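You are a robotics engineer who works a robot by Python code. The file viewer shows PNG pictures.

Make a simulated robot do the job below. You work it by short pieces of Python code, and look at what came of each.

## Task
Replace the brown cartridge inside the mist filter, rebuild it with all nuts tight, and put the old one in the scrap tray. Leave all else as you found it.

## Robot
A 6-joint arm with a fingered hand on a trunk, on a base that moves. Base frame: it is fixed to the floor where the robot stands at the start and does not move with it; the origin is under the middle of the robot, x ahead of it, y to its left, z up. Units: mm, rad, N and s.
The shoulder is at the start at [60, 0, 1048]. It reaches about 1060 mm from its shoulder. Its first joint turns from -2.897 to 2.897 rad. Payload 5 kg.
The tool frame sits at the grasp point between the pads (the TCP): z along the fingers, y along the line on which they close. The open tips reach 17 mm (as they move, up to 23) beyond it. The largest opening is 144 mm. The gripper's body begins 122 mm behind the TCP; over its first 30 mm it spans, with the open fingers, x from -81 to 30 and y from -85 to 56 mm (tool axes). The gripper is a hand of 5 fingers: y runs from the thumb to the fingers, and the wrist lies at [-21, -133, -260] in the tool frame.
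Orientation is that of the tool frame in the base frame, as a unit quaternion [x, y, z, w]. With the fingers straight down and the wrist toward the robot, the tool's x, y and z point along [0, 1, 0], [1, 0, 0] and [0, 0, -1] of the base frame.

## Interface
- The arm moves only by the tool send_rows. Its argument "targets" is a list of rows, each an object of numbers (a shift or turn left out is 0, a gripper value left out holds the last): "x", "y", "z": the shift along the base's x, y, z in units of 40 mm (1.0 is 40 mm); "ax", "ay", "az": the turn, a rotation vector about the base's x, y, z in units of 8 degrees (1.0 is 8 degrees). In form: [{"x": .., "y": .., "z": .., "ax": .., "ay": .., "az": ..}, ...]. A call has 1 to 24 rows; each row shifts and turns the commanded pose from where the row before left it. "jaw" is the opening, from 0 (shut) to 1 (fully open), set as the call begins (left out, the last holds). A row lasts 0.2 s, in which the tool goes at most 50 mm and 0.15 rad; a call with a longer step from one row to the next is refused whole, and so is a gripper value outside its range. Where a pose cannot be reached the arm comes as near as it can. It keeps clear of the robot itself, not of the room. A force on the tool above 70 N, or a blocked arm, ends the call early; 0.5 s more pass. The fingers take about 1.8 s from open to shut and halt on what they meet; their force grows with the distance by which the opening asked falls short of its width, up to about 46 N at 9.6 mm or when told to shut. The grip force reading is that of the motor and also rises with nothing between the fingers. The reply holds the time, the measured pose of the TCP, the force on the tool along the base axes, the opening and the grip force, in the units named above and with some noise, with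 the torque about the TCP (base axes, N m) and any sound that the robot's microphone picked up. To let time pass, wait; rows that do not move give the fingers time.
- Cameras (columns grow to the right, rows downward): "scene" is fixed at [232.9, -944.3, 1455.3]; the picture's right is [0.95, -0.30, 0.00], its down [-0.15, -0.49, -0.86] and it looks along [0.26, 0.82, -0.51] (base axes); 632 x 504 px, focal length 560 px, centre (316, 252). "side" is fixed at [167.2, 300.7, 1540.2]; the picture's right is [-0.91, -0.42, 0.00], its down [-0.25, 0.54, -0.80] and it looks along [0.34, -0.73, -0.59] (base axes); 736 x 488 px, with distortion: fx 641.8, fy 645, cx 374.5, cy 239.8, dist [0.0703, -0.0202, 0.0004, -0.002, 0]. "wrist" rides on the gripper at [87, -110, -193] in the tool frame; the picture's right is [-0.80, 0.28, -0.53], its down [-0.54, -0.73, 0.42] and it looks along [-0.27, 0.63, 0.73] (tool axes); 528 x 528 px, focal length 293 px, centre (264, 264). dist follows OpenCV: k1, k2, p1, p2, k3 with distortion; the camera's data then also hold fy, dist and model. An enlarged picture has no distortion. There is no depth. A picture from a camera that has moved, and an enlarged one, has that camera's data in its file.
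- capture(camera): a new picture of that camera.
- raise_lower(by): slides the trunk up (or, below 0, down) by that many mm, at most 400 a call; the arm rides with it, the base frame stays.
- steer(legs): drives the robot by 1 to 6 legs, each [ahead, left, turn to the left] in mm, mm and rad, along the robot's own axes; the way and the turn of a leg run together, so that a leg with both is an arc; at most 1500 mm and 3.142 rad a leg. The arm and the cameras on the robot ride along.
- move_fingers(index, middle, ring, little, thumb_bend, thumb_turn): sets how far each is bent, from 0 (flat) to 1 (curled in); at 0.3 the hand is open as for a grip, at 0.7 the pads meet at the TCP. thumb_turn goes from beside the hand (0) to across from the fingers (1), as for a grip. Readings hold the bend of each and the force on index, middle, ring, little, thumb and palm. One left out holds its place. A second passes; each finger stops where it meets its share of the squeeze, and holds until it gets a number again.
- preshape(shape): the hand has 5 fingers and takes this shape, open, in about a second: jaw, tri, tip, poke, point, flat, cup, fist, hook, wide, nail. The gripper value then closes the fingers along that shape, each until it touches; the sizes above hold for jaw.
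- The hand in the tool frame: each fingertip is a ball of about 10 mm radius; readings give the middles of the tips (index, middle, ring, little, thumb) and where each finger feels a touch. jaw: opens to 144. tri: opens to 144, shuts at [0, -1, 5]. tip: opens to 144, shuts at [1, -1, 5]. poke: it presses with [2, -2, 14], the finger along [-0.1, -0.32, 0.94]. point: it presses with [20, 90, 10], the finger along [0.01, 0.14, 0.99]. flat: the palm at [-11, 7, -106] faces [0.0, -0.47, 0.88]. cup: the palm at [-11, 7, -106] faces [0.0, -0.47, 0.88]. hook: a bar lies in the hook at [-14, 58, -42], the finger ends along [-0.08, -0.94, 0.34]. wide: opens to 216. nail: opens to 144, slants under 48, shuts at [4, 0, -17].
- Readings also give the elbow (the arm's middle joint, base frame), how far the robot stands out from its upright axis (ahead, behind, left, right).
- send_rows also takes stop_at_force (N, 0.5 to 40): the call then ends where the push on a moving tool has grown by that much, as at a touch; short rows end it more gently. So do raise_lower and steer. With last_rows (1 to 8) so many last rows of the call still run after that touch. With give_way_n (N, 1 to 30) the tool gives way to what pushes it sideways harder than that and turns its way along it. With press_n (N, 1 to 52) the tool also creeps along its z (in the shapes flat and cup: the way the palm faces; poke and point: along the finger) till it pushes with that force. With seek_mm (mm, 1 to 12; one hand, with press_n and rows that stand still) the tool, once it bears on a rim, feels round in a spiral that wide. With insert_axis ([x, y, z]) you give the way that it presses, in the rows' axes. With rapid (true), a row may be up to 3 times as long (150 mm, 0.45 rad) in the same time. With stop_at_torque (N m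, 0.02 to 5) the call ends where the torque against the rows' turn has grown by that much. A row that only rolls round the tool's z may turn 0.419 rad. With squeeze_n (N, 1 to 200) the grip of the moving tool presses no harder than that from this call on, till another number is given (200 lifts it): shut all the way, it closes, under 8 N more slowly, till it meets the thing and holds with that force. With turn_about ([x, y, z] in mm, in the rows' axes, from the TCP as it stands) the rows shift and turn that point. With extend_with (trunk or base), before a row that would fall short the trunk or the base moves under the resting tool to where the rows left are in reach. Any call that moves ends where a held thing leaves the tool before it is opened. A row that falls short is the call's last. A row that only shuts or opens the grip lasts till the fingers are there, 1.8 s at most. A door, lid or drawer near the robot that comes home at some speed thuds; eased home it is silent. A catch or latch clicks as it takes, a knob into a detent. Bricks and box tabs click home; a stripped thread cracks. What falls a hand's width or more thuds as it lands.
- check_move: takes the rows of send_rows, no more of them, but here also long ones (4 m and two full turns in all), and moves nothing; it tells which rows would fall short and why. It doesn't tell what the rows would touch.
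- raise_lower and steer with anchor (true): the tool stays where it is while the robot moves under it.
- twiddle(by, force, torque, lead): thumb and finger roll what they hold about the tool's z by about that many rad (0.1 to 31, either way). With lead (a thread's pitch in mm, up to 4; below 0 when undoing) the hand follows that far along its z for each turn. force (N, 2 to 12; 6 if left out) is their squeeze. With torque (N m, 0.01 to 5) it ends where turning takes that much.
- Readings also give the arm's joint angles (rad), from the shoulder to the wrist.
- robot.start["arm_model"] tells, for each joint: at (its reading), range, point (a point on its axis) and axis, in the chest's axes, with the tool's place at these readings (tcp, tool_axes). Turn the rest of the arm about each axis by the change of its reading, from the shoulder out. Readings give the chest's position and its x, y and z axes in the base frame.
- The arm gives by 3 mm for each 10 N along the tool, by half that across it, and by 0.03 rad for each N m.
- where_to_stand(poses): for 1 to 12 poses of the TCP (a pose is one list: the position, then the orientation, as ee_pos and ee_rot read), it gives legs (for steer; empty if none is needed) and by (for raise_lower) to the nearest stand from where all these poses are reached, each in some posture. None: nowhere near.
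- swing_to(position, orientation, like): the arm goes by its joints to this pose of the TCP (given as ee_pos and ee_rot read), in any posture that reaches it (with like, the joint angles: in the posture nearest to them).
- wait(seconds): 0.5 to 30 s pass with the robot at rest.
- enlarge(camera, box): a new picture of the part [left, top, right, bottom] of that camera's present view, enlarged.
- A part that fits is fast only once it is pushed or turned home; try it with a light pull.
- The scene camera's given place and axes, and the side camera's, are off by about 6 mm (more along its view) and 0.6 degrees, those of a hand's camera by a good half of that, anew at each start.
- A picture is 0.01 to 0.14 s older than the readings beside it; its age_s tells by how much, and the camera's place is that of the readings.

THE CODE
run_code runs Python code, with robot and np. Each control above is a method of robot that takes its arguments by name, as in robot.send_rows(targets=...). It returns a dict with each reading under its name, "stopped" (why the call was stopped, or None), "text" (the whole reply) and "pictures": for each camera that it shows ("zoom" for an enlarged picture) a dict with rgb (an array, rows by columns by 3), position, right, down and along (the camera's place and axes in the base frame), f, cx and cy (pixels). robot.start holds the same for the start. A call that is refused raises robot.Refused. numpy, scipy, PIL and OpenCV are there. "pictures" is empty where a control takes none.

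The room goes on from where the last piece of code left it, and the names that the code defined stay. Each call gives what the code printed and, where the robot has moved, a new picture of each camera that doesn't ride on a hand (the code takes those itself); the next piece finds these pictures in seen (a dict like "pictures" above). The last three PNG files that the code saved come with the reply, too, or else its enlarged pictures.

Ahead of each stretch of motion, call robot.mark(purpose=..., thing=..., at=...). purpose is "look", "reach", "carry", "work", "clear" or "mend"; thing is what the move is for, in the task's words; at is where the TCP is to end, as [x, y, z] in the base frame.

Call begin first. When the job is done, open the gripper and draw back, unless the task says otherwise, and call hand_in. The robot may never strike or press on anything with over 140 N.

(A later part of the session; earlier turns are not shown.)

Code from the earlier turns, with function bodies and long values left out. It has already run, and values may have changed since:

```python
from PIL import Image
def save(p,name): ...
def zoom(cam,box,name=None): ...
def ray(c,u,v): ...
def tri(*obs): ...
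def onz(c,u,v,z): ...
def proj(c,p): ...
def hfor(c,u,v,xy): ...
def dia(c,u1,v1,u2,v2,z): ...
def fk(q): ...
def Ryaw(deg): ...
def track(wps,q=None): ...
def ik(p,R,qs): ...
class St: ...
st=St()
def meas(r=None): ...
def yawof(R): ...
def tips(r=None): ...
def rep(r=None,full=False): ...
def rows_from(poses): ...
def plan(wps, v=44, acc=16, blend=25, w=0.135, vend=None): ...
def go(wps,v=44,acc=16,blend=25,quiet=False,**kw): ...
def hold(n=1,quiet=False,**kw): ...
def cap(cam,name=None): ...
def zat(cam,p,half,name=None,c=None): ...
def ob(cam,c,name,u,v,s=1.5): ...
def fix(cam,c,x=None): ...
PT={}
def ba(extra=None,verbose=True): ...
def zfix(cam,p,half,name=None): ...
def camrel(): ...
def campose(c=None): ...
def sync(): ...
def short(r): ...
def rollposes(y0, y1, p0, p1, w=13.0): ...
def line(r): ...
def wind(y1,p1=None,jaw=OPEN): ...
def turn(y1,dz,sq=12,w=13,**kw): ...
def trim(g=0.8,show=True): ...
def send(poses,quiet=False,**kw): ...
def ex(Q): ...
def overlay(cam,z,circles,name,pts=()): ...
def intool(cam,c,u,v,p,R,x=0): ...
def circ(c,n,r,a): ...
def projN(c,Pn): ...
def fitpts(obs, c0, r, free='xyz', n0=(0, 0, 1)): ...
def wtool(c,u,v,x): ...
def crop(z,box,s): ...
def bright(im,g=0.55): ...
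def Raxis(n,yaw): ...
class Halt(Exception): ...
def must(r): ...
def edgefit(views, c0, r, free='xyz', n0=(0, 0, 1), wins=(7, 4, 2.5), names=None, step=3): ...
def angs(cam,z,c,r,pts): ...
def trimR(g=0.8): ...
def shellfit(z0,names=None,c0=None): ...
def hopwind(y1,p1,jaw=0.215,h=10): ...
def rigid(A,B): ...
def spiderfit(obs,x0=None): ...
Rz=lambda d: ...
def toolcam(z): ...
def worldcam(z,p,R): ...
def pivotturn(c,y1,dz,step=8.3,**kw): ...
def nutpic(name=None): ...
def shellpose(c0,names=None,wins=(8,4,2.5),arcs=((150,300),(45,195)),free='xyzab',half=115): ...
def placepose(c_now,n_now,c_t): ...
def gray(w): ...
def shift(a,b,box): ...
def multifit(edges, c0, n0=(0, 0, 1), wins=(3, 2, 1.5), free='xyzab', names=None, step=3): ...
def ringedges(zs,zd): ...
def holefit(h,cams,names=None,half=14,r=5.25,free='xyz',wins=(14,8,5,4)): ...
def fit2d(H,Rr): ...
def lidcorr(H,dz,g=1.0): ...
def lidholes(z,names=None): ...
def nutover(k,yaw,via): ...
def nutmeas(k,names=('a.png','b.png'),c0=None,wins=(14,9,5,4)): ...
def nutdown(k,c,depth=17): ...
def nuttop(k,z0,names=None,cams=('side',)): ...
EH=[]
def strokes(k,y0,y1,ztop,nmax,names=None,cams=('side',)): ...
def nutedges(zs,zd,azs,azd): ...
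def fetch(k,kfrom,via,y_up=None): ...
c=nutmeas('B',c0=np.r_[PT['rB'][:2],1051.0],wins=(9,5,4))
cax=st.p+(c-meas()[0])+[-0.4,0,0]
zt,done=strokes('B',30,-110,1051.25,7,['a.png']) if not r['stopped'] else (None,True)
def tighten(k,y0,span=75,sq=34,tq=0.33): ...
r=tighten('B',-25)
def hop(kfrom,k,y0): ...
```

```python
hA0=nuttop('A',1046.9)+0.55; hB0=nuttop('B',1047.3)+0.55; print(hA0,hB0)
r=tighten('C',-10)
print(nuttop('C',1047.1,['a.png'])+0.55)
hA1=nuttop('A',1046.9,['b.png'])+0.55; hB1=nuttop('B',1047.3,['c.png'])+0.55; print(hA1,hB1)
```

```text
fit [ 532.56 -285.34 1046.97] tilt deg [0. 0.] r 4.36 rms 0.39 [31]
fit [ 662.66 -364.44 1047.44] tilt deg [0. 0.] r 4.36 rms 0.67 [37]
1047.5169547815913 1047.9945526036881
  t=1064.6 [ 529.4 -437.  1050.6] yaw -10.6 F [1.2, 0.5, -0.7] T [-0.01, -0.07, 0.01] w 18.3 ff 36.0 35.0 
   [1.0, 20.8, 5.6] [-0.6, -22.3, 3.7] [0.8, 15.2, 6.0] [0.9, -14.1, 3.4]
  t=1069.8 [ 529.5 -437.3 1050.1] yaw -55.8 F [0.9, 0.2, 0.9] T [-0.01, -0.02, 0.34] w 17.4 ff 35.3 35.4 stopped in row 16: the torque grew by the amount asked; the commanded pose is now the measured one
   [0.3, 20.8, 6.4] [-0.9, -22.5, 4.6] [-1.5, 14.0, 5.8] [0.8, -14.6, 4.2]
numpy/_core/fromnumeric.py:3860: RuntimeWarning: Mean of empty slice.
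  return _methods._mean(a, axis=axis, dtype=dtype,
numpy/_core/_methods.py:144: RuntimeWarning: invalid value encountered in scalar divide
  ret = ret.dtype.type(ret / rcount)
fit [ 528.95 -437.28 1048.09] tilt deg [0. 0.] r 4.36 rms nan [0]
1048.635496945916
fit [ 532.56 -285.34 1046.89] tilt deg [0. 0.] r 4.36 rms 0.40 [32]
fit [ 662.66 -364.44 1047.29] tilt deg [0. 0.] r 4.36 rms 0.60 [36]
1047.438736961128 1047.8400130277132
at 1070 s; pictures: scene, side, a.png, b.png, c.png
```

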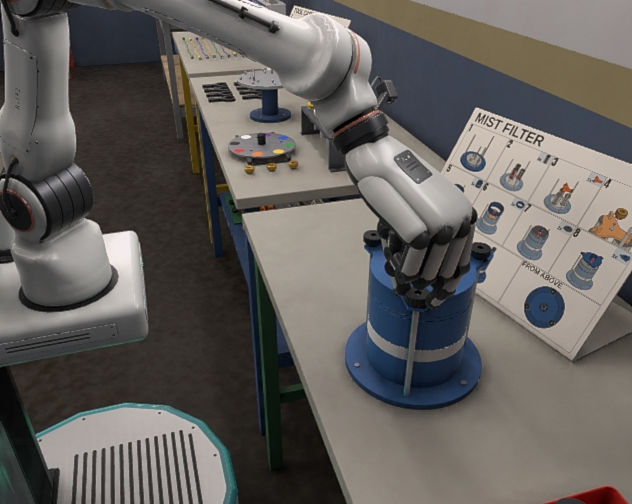

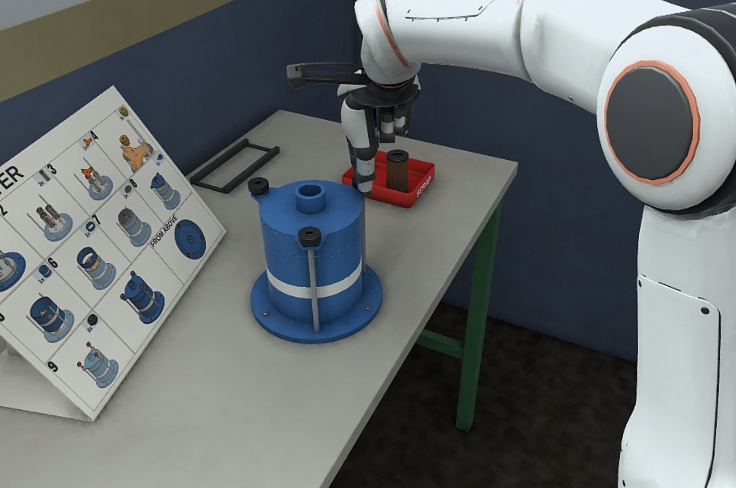

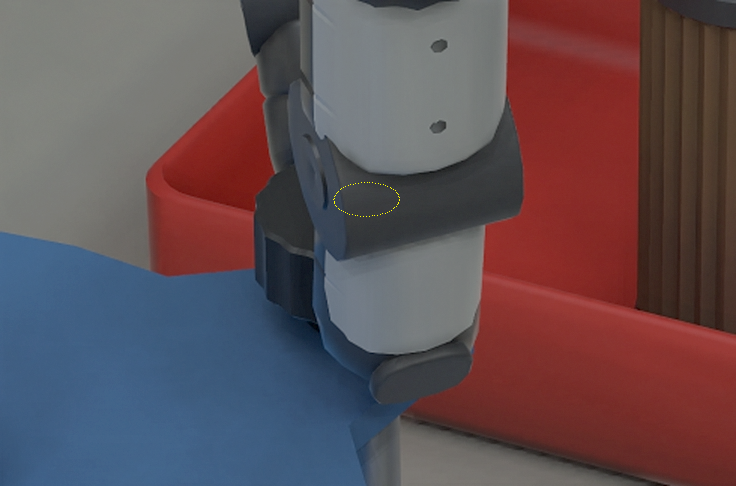

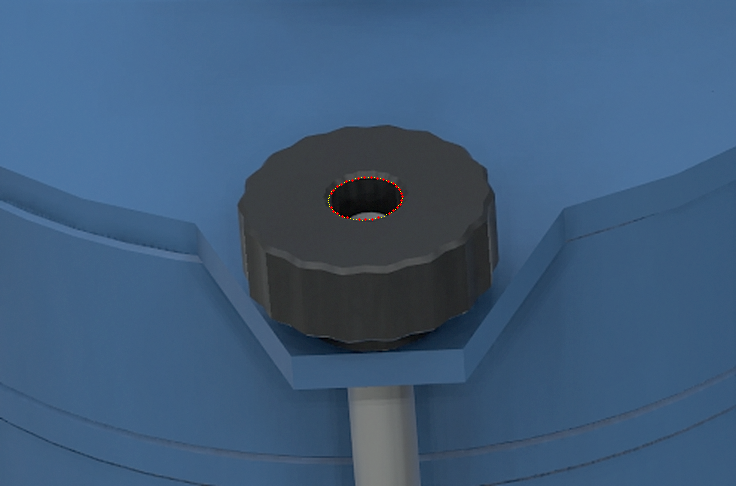

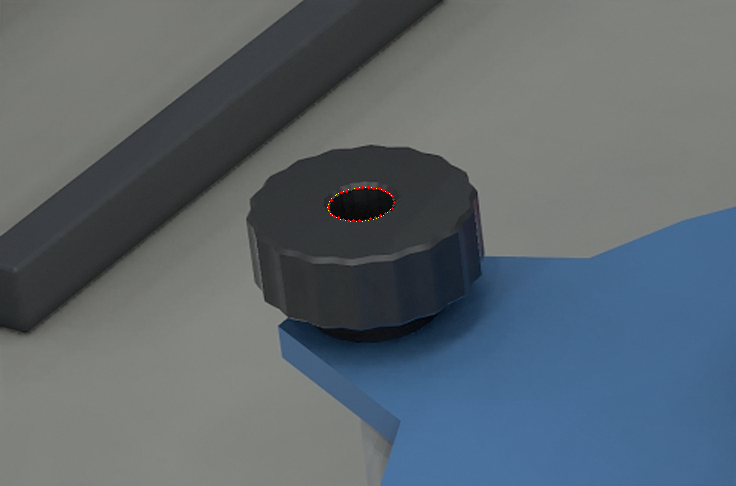

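```python
hop('C','A',-20)
zA0=zfix('side',np.r_[PT['rA'][:2],1042],20,'a.png')
r=tighten('A',-20)
print(nuttop('C',1047.1,['b.png'])+0.55)
zA1=zfix('side',np.r_[PT['rA'][:2],1042],20,'c.png')
```

```text
t=1071.3 [ 529.7 -437.3 1050. ] yaw -56.4 F [-0.5, -0.4, 0.2] T [0.03, 0.0, 0.0] w 39.5 ff 0.1 0.0 
t=1074.2 pos [ 535.9 -286.8 1060.4] cmd [ 532.56 -285.34 1059.8 ] yaw -20.4 tilt [0.02 0.57] F [-0.2, 0.4, 0.1] T [-0.02, 0.0, -0.02] w 39.3 ff [0.0, 0.0, 0.0, 0.0, 0.0, 0.0]  
trim [ 2.76 -0.9   0.86]
t=1075.1 pos [ 530.7 -284.7 1050.2] cmd [ 532.56 -285.34 1049.8 ] yaw -20.5 tilt [0.02 0.57] F [0.7, -0.5, 0.4] T [0.01, -0.01, 0.02] w 39.3 ff [0.0, 0.0, 0.0, 0.0, 0.0, 0.0]  
  t=1076.6 [ 533.6 -284.7 1050.8] yaw -20.2 F [3.7, -0.2, 0.3] T [-0.04, -0.05, 0.15] w 19.1 ff 35.1 31.0 
   [0.5, 20.7, 5.5] [-1.5, -22.8, 4.0] [-1.0, 15.6, 5.1] [0.6, -15.2, 4.2]
  t=1079.5 [ 532.3 -285.3 1049.5] yaw -54.4 F [1.4, -2.5, 0.9] T [-0.02, -0.08, 0.42] w 17.8 ff 37.3 35.3 stopped in row 12: the torque grew by the amount asked; the commanded pose is now the measured one
   [1.1, 20.0, 6.2] [-5.3, -21.5, 3.0] [-0.7, 14.7, 5.8] [-3.0, -14.2, 3.0]
fit [ 528.95 -437.28 1047.  ] tilt deg [0. 0.] r 4.36 rms 0.34 [11]
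1047.5529404855524
at 1080 s; pictures: scene, side, a.png, b.png, c.png
```

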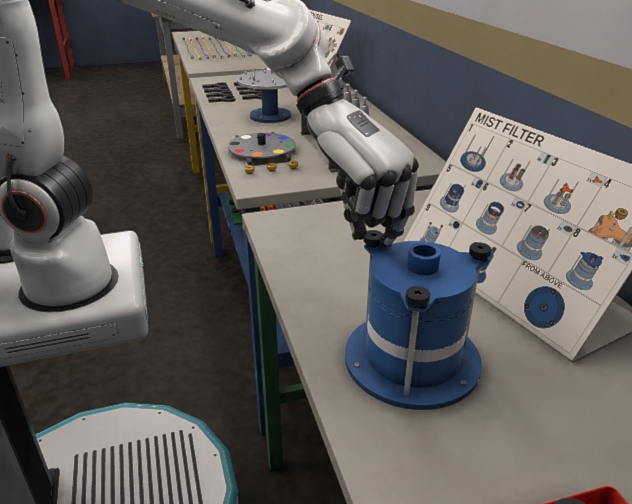

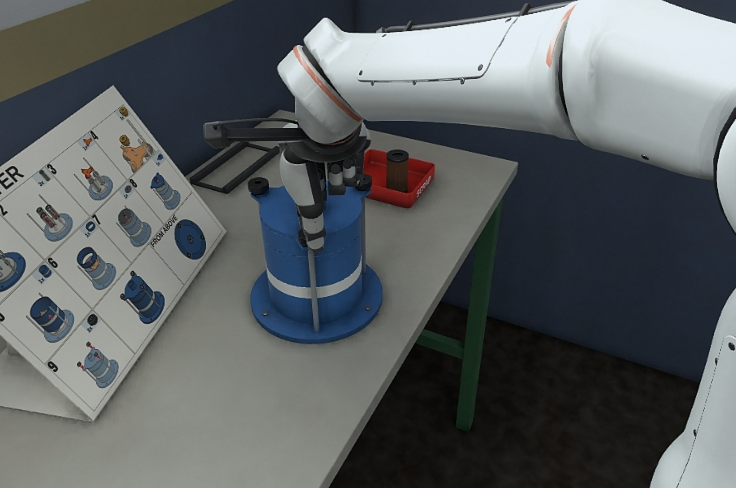

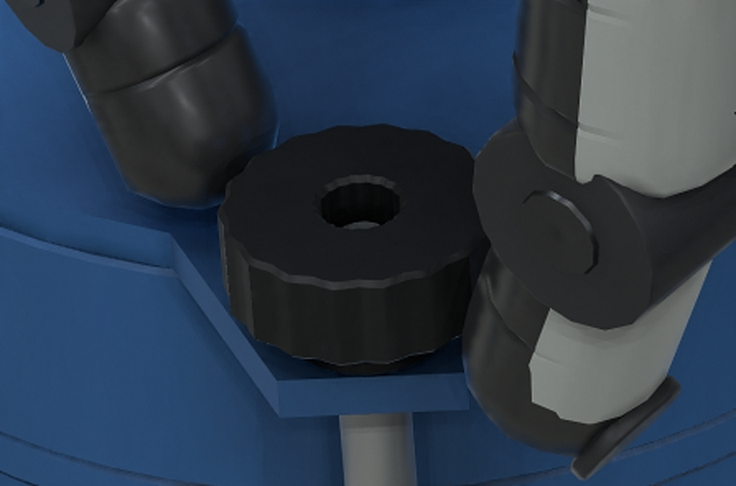

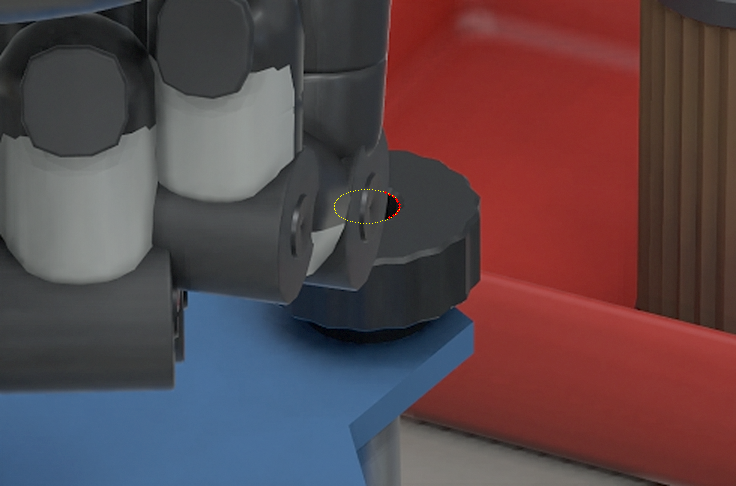

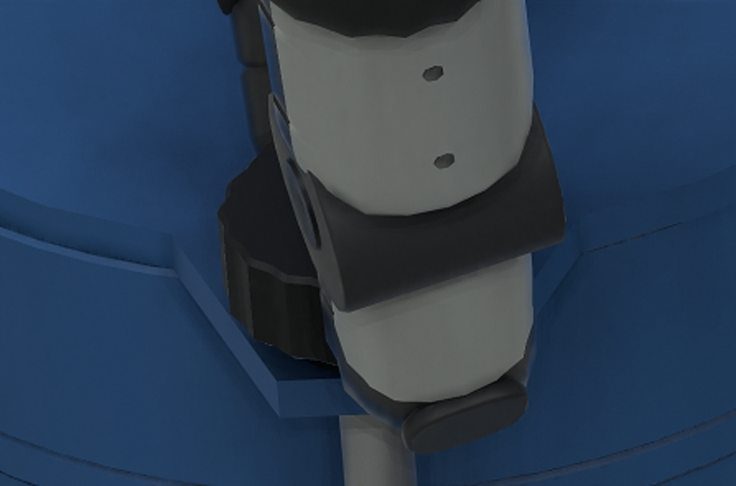

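```python
E=np.array([425,-285,1190.])
robot.mark(purpose="clear",thing="black nut",at=E.tolist())
r=must(hold(1,quiet=True,jaw=0.3)); line(r)
p0=st.p.copy()
r=must(go([([p0[0],p0[1],1095],-50)],v=30,acc=10,quiet=True)) if False else None
ps=plan([([p0[0],p0[1],1110],-52),(E,-33)],v=36,acc=10,blend=30)
r=must(send(ps,jaw=0.45)); short(r)
zs=zfix('scene',[574.5,-362.35,965],115,'a.png'); zd=zfix('side',[574.5,-362.35,965],105,'b.png'); z=zfix('side',[580,-701,890],70,'c.png')
```

```text
t=1081.0 [ 531.8 -285.8 1050.3] yaw -55.1 F [-0.3, -1.2, 0.1] T [0.02, 0.0, 0.03] w 46.7 ff 0.0 0.0 
t=1083.5 pos [ 424.1 -284.1 1189.7] cmd [ 425. -285. 1190.] yaw -34.0 tilt [0.6  0.58] F [0.8, 0.1, 0.5] T [0.02, -0.01, 0.0] w 62.8 ff [0.1, 0.0, 0.0, 0.0, 0.1, 0.0]  
clock: 1083.5; ee_pos: [424.1, -284.1, 1189.7]; wrist_force: [0.8, 0.1, 0.5]; torque: [0.02, -0.01, 0.0]; width: 62.8; finger forces: [0.1, 0.0, 0.0, 0.0, 0.1, 0.0]; joints allow a turn about the tool's z of: [2.094, -1.745] | yaw -34.0 tilt [0.6  0.58] | stopped None
at 1083 s; pictures: scene, side, a.png, b.png, c.png
```

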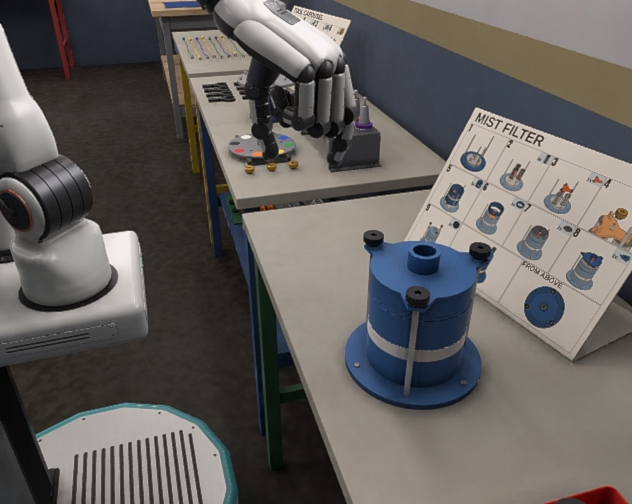

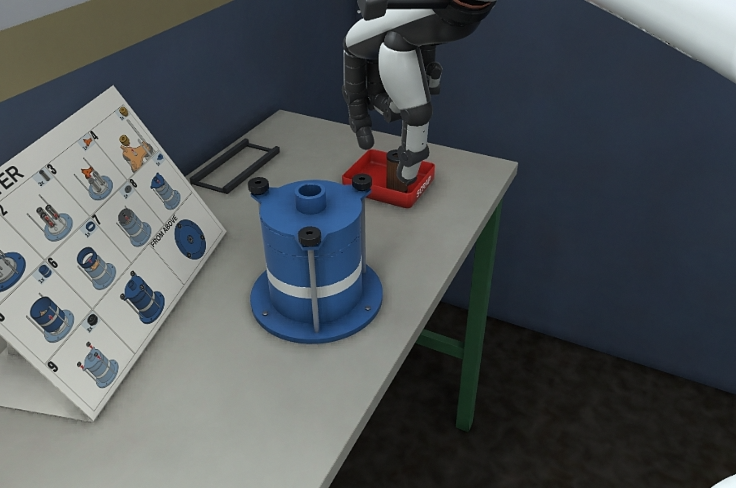

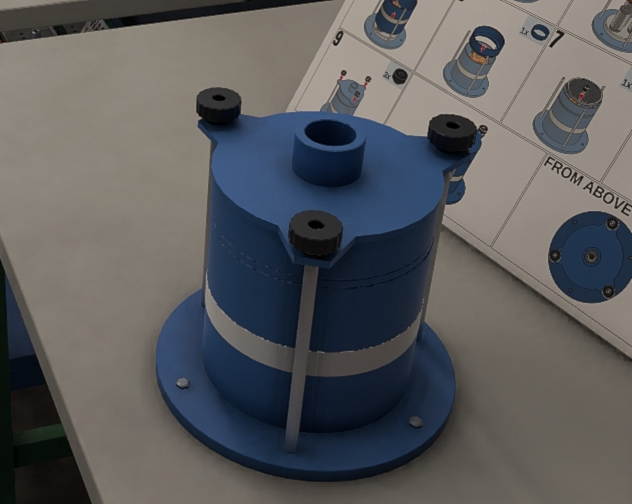

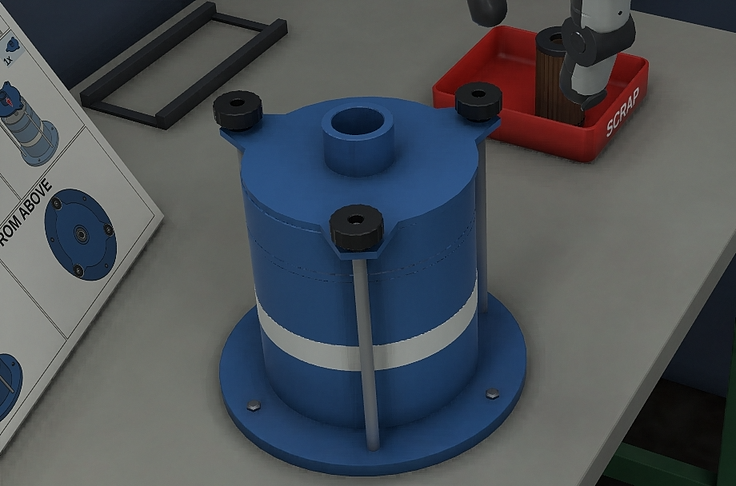

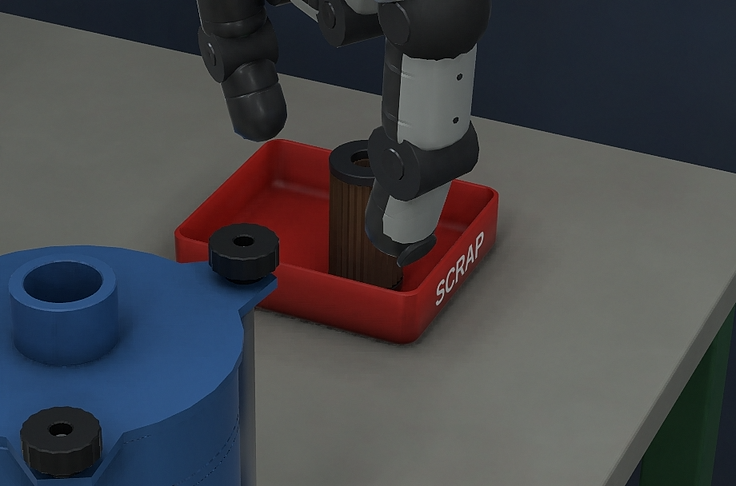

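```python
def snap(): return {k:zfix('side',np.r_[PT['r'+k][:2],1042],18) for k in 'ABC'}
S0=snap()
print([round(nuttop(k,1047.0,None,('side','scene'))+0.55,2) for k in 'ABC'])
cn=edgefit([(cam,zfix(cam,[574.6,-362.2,1057.7],35),[(0,360)]) for cam in ('scene','side')],[574.6,-362.8,1057.4],22,'xyz',wins=(8,4,3),step=6)[0]
mid=np.array([574.8,-362.3,931]); zs=zfix('scene',mid,105); zd=zfix('side',mid,95)
cb,nb,_=edgefit([('scene',zs,[(170,230),(248,295)]),('side',zd,[(45,100),(122,190)])],[575.5,-362.3,920.3],72.2,'xyzab',wins=(4,3,2))
r=robot.wait(seconds=10); st.r=r
S1=snap()
rows=[np.hstack([S[k]['rgb'][60:400,180:560] for k in 'ABC']) for S in (S0,S1)]
bright(Image.fromarray(np.vstack(rows).astype(np.uint8)),0.6).save('a.png')
P=robot.start['pictures']
Image.fromarray(np.hstack([P['scene']['rgb'],cap('scene')['rgb']]).astype(np.uint8)).save('b.png')
Image.fromarray(np.hstack([P['side']['rgb'],cap('side')['rgb']]).astype(np.uint8)).save('c.png')
```

```text
fit [ 532.56 -285.34 1047.12] tilt deg [0. 0.] r 4.36 rms 1.18 [33, 37]
fit [ 662.66 -364.44 1047.44] tilt deg [0. 0.] r 4.36 rms 0.99 [37, 37]
fit [ 528.95 -437.28 1047.08] tilt deg [0. 0.] r 4.36 rms 0.56 [29, 9]
[np.float64(1047.67), np.float64(1047.99), np.float64(1047.63)]
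fit [ 574.64 -363.38 1057.17] tilt deg [0. 0.] r 22.00 rms 0.40 [32, 54]
fit [ 576.09 -362.24  920.09] tilt deg [-0.18 -0.14] r 72.20 rms 0.16 [37, 42]
at 1093 s; pictures: scene, side, a.png, b.png, c.png
```

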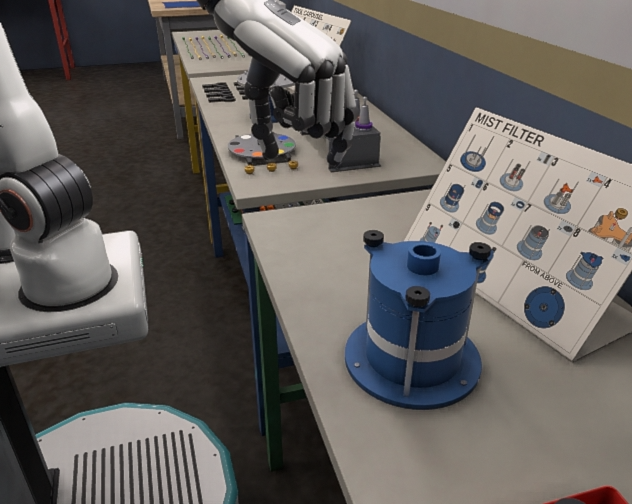

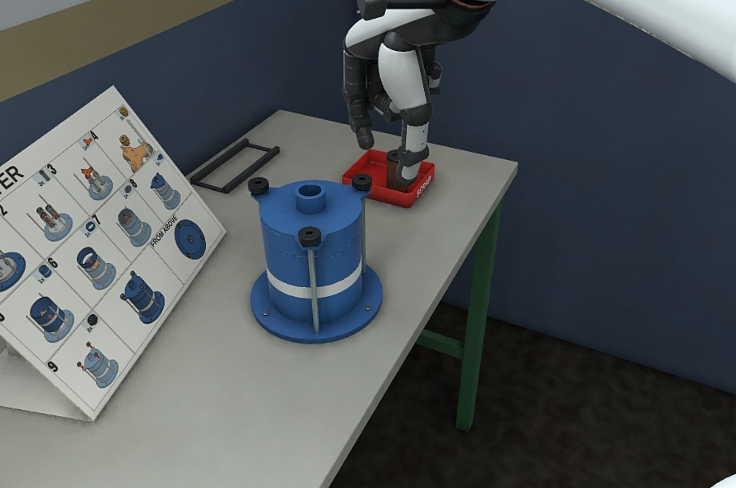

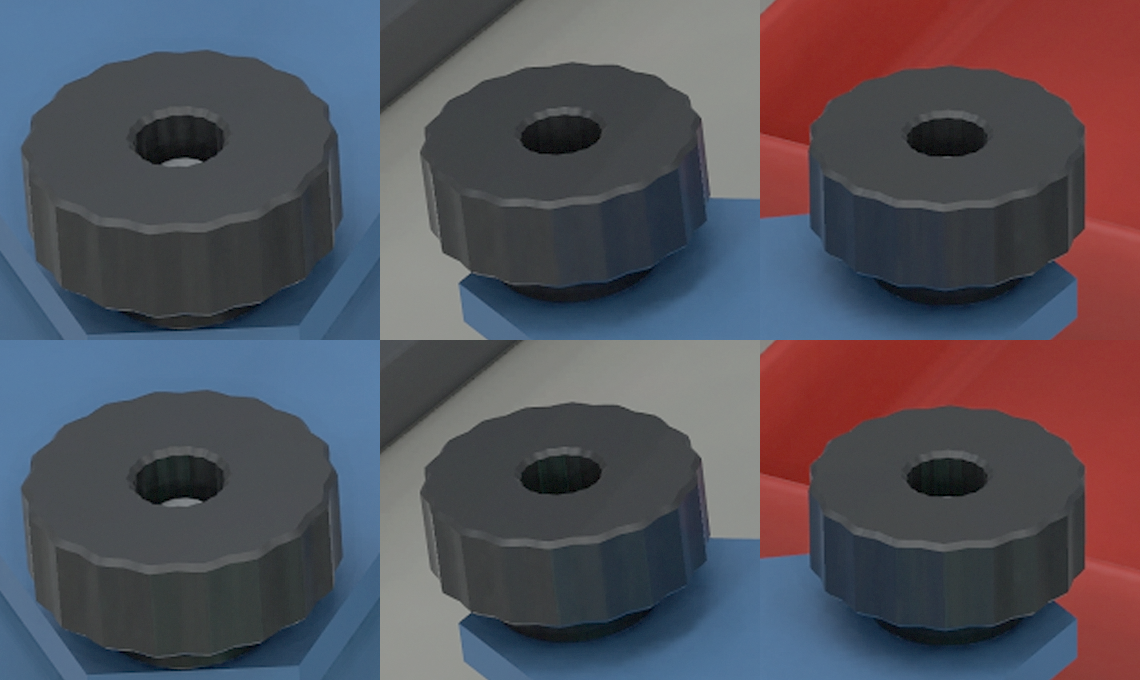

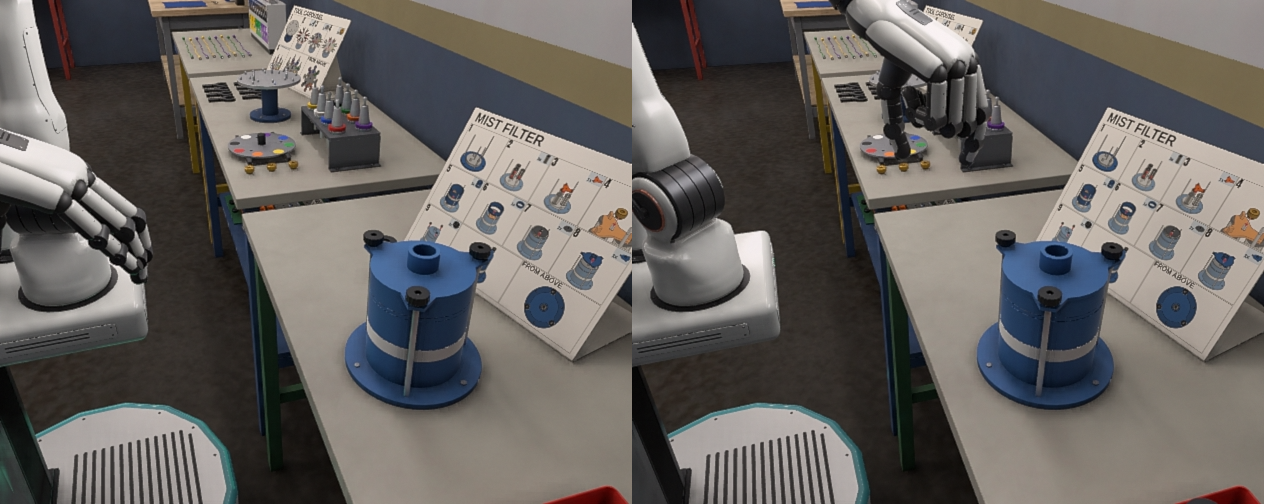

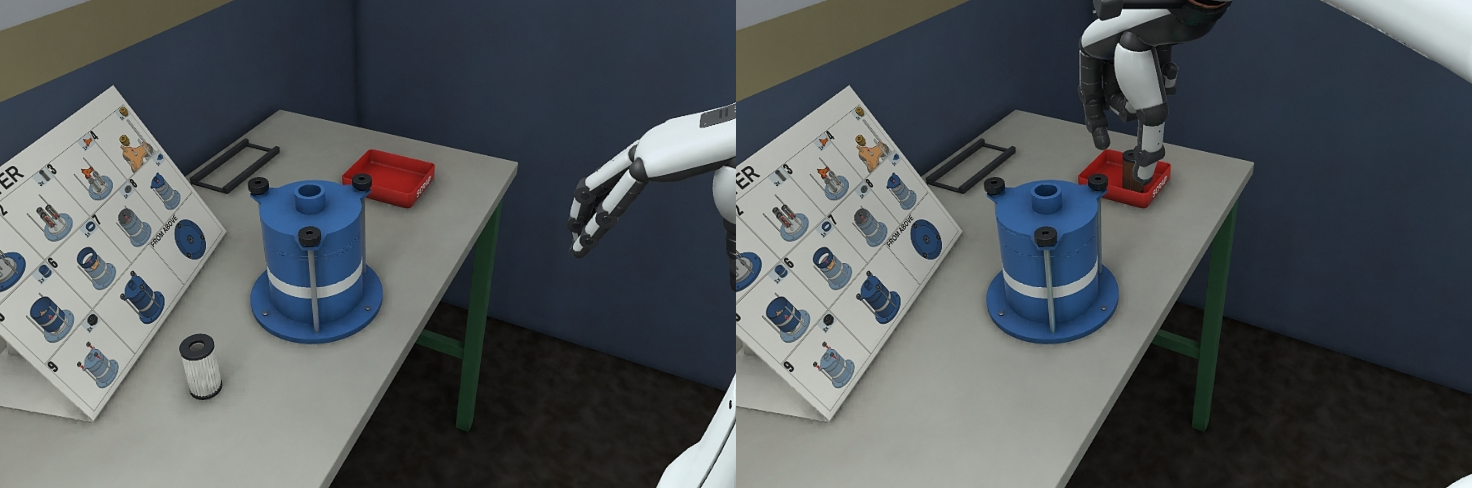

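```python
robot.mark(purpose="clear",thing="mist filter",at=E.tolist())
r=must(hold(1,quiet=True,jaw=1.0)); short(r)
z=zfix('side',[580,-701,890],70,'a.png')
```

```text
clock: 1098.7; ee_pos: [424.1, -284.1, 1189.5]; wrist_force: [-0.4, -0.1, -0.6]; mean force: [-0.05, 0.0, 0.08]; torque: [-0.01, -0.03, 0.02]; width: 138.7; finger forces: [0.0, 0.1, 0.0, 0.1, 0.0, 0.1]; joints allow a turn about the tool's z of: [2.094, -1.745] | yaw -34.0 tilt [0.55 0.42] | stopped None
at 1099 s; pictures: scene, side, a.png
```

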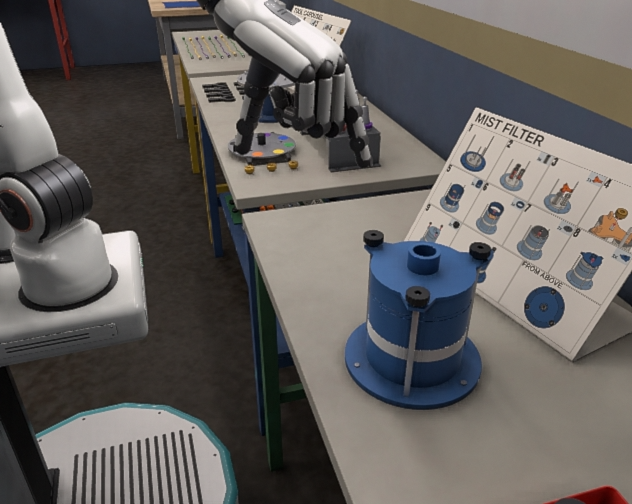

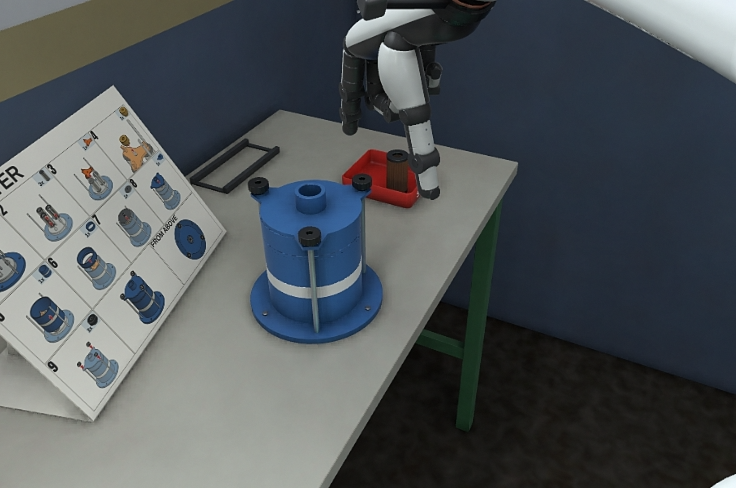

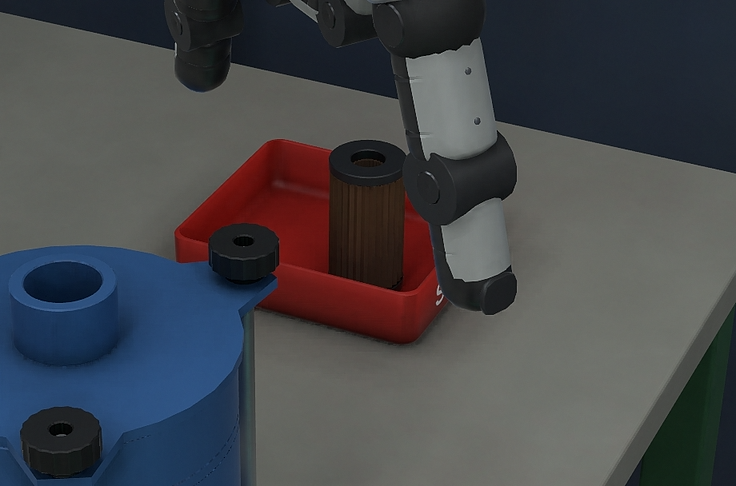

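Request:
hand_in()

```text
Handed in.
```

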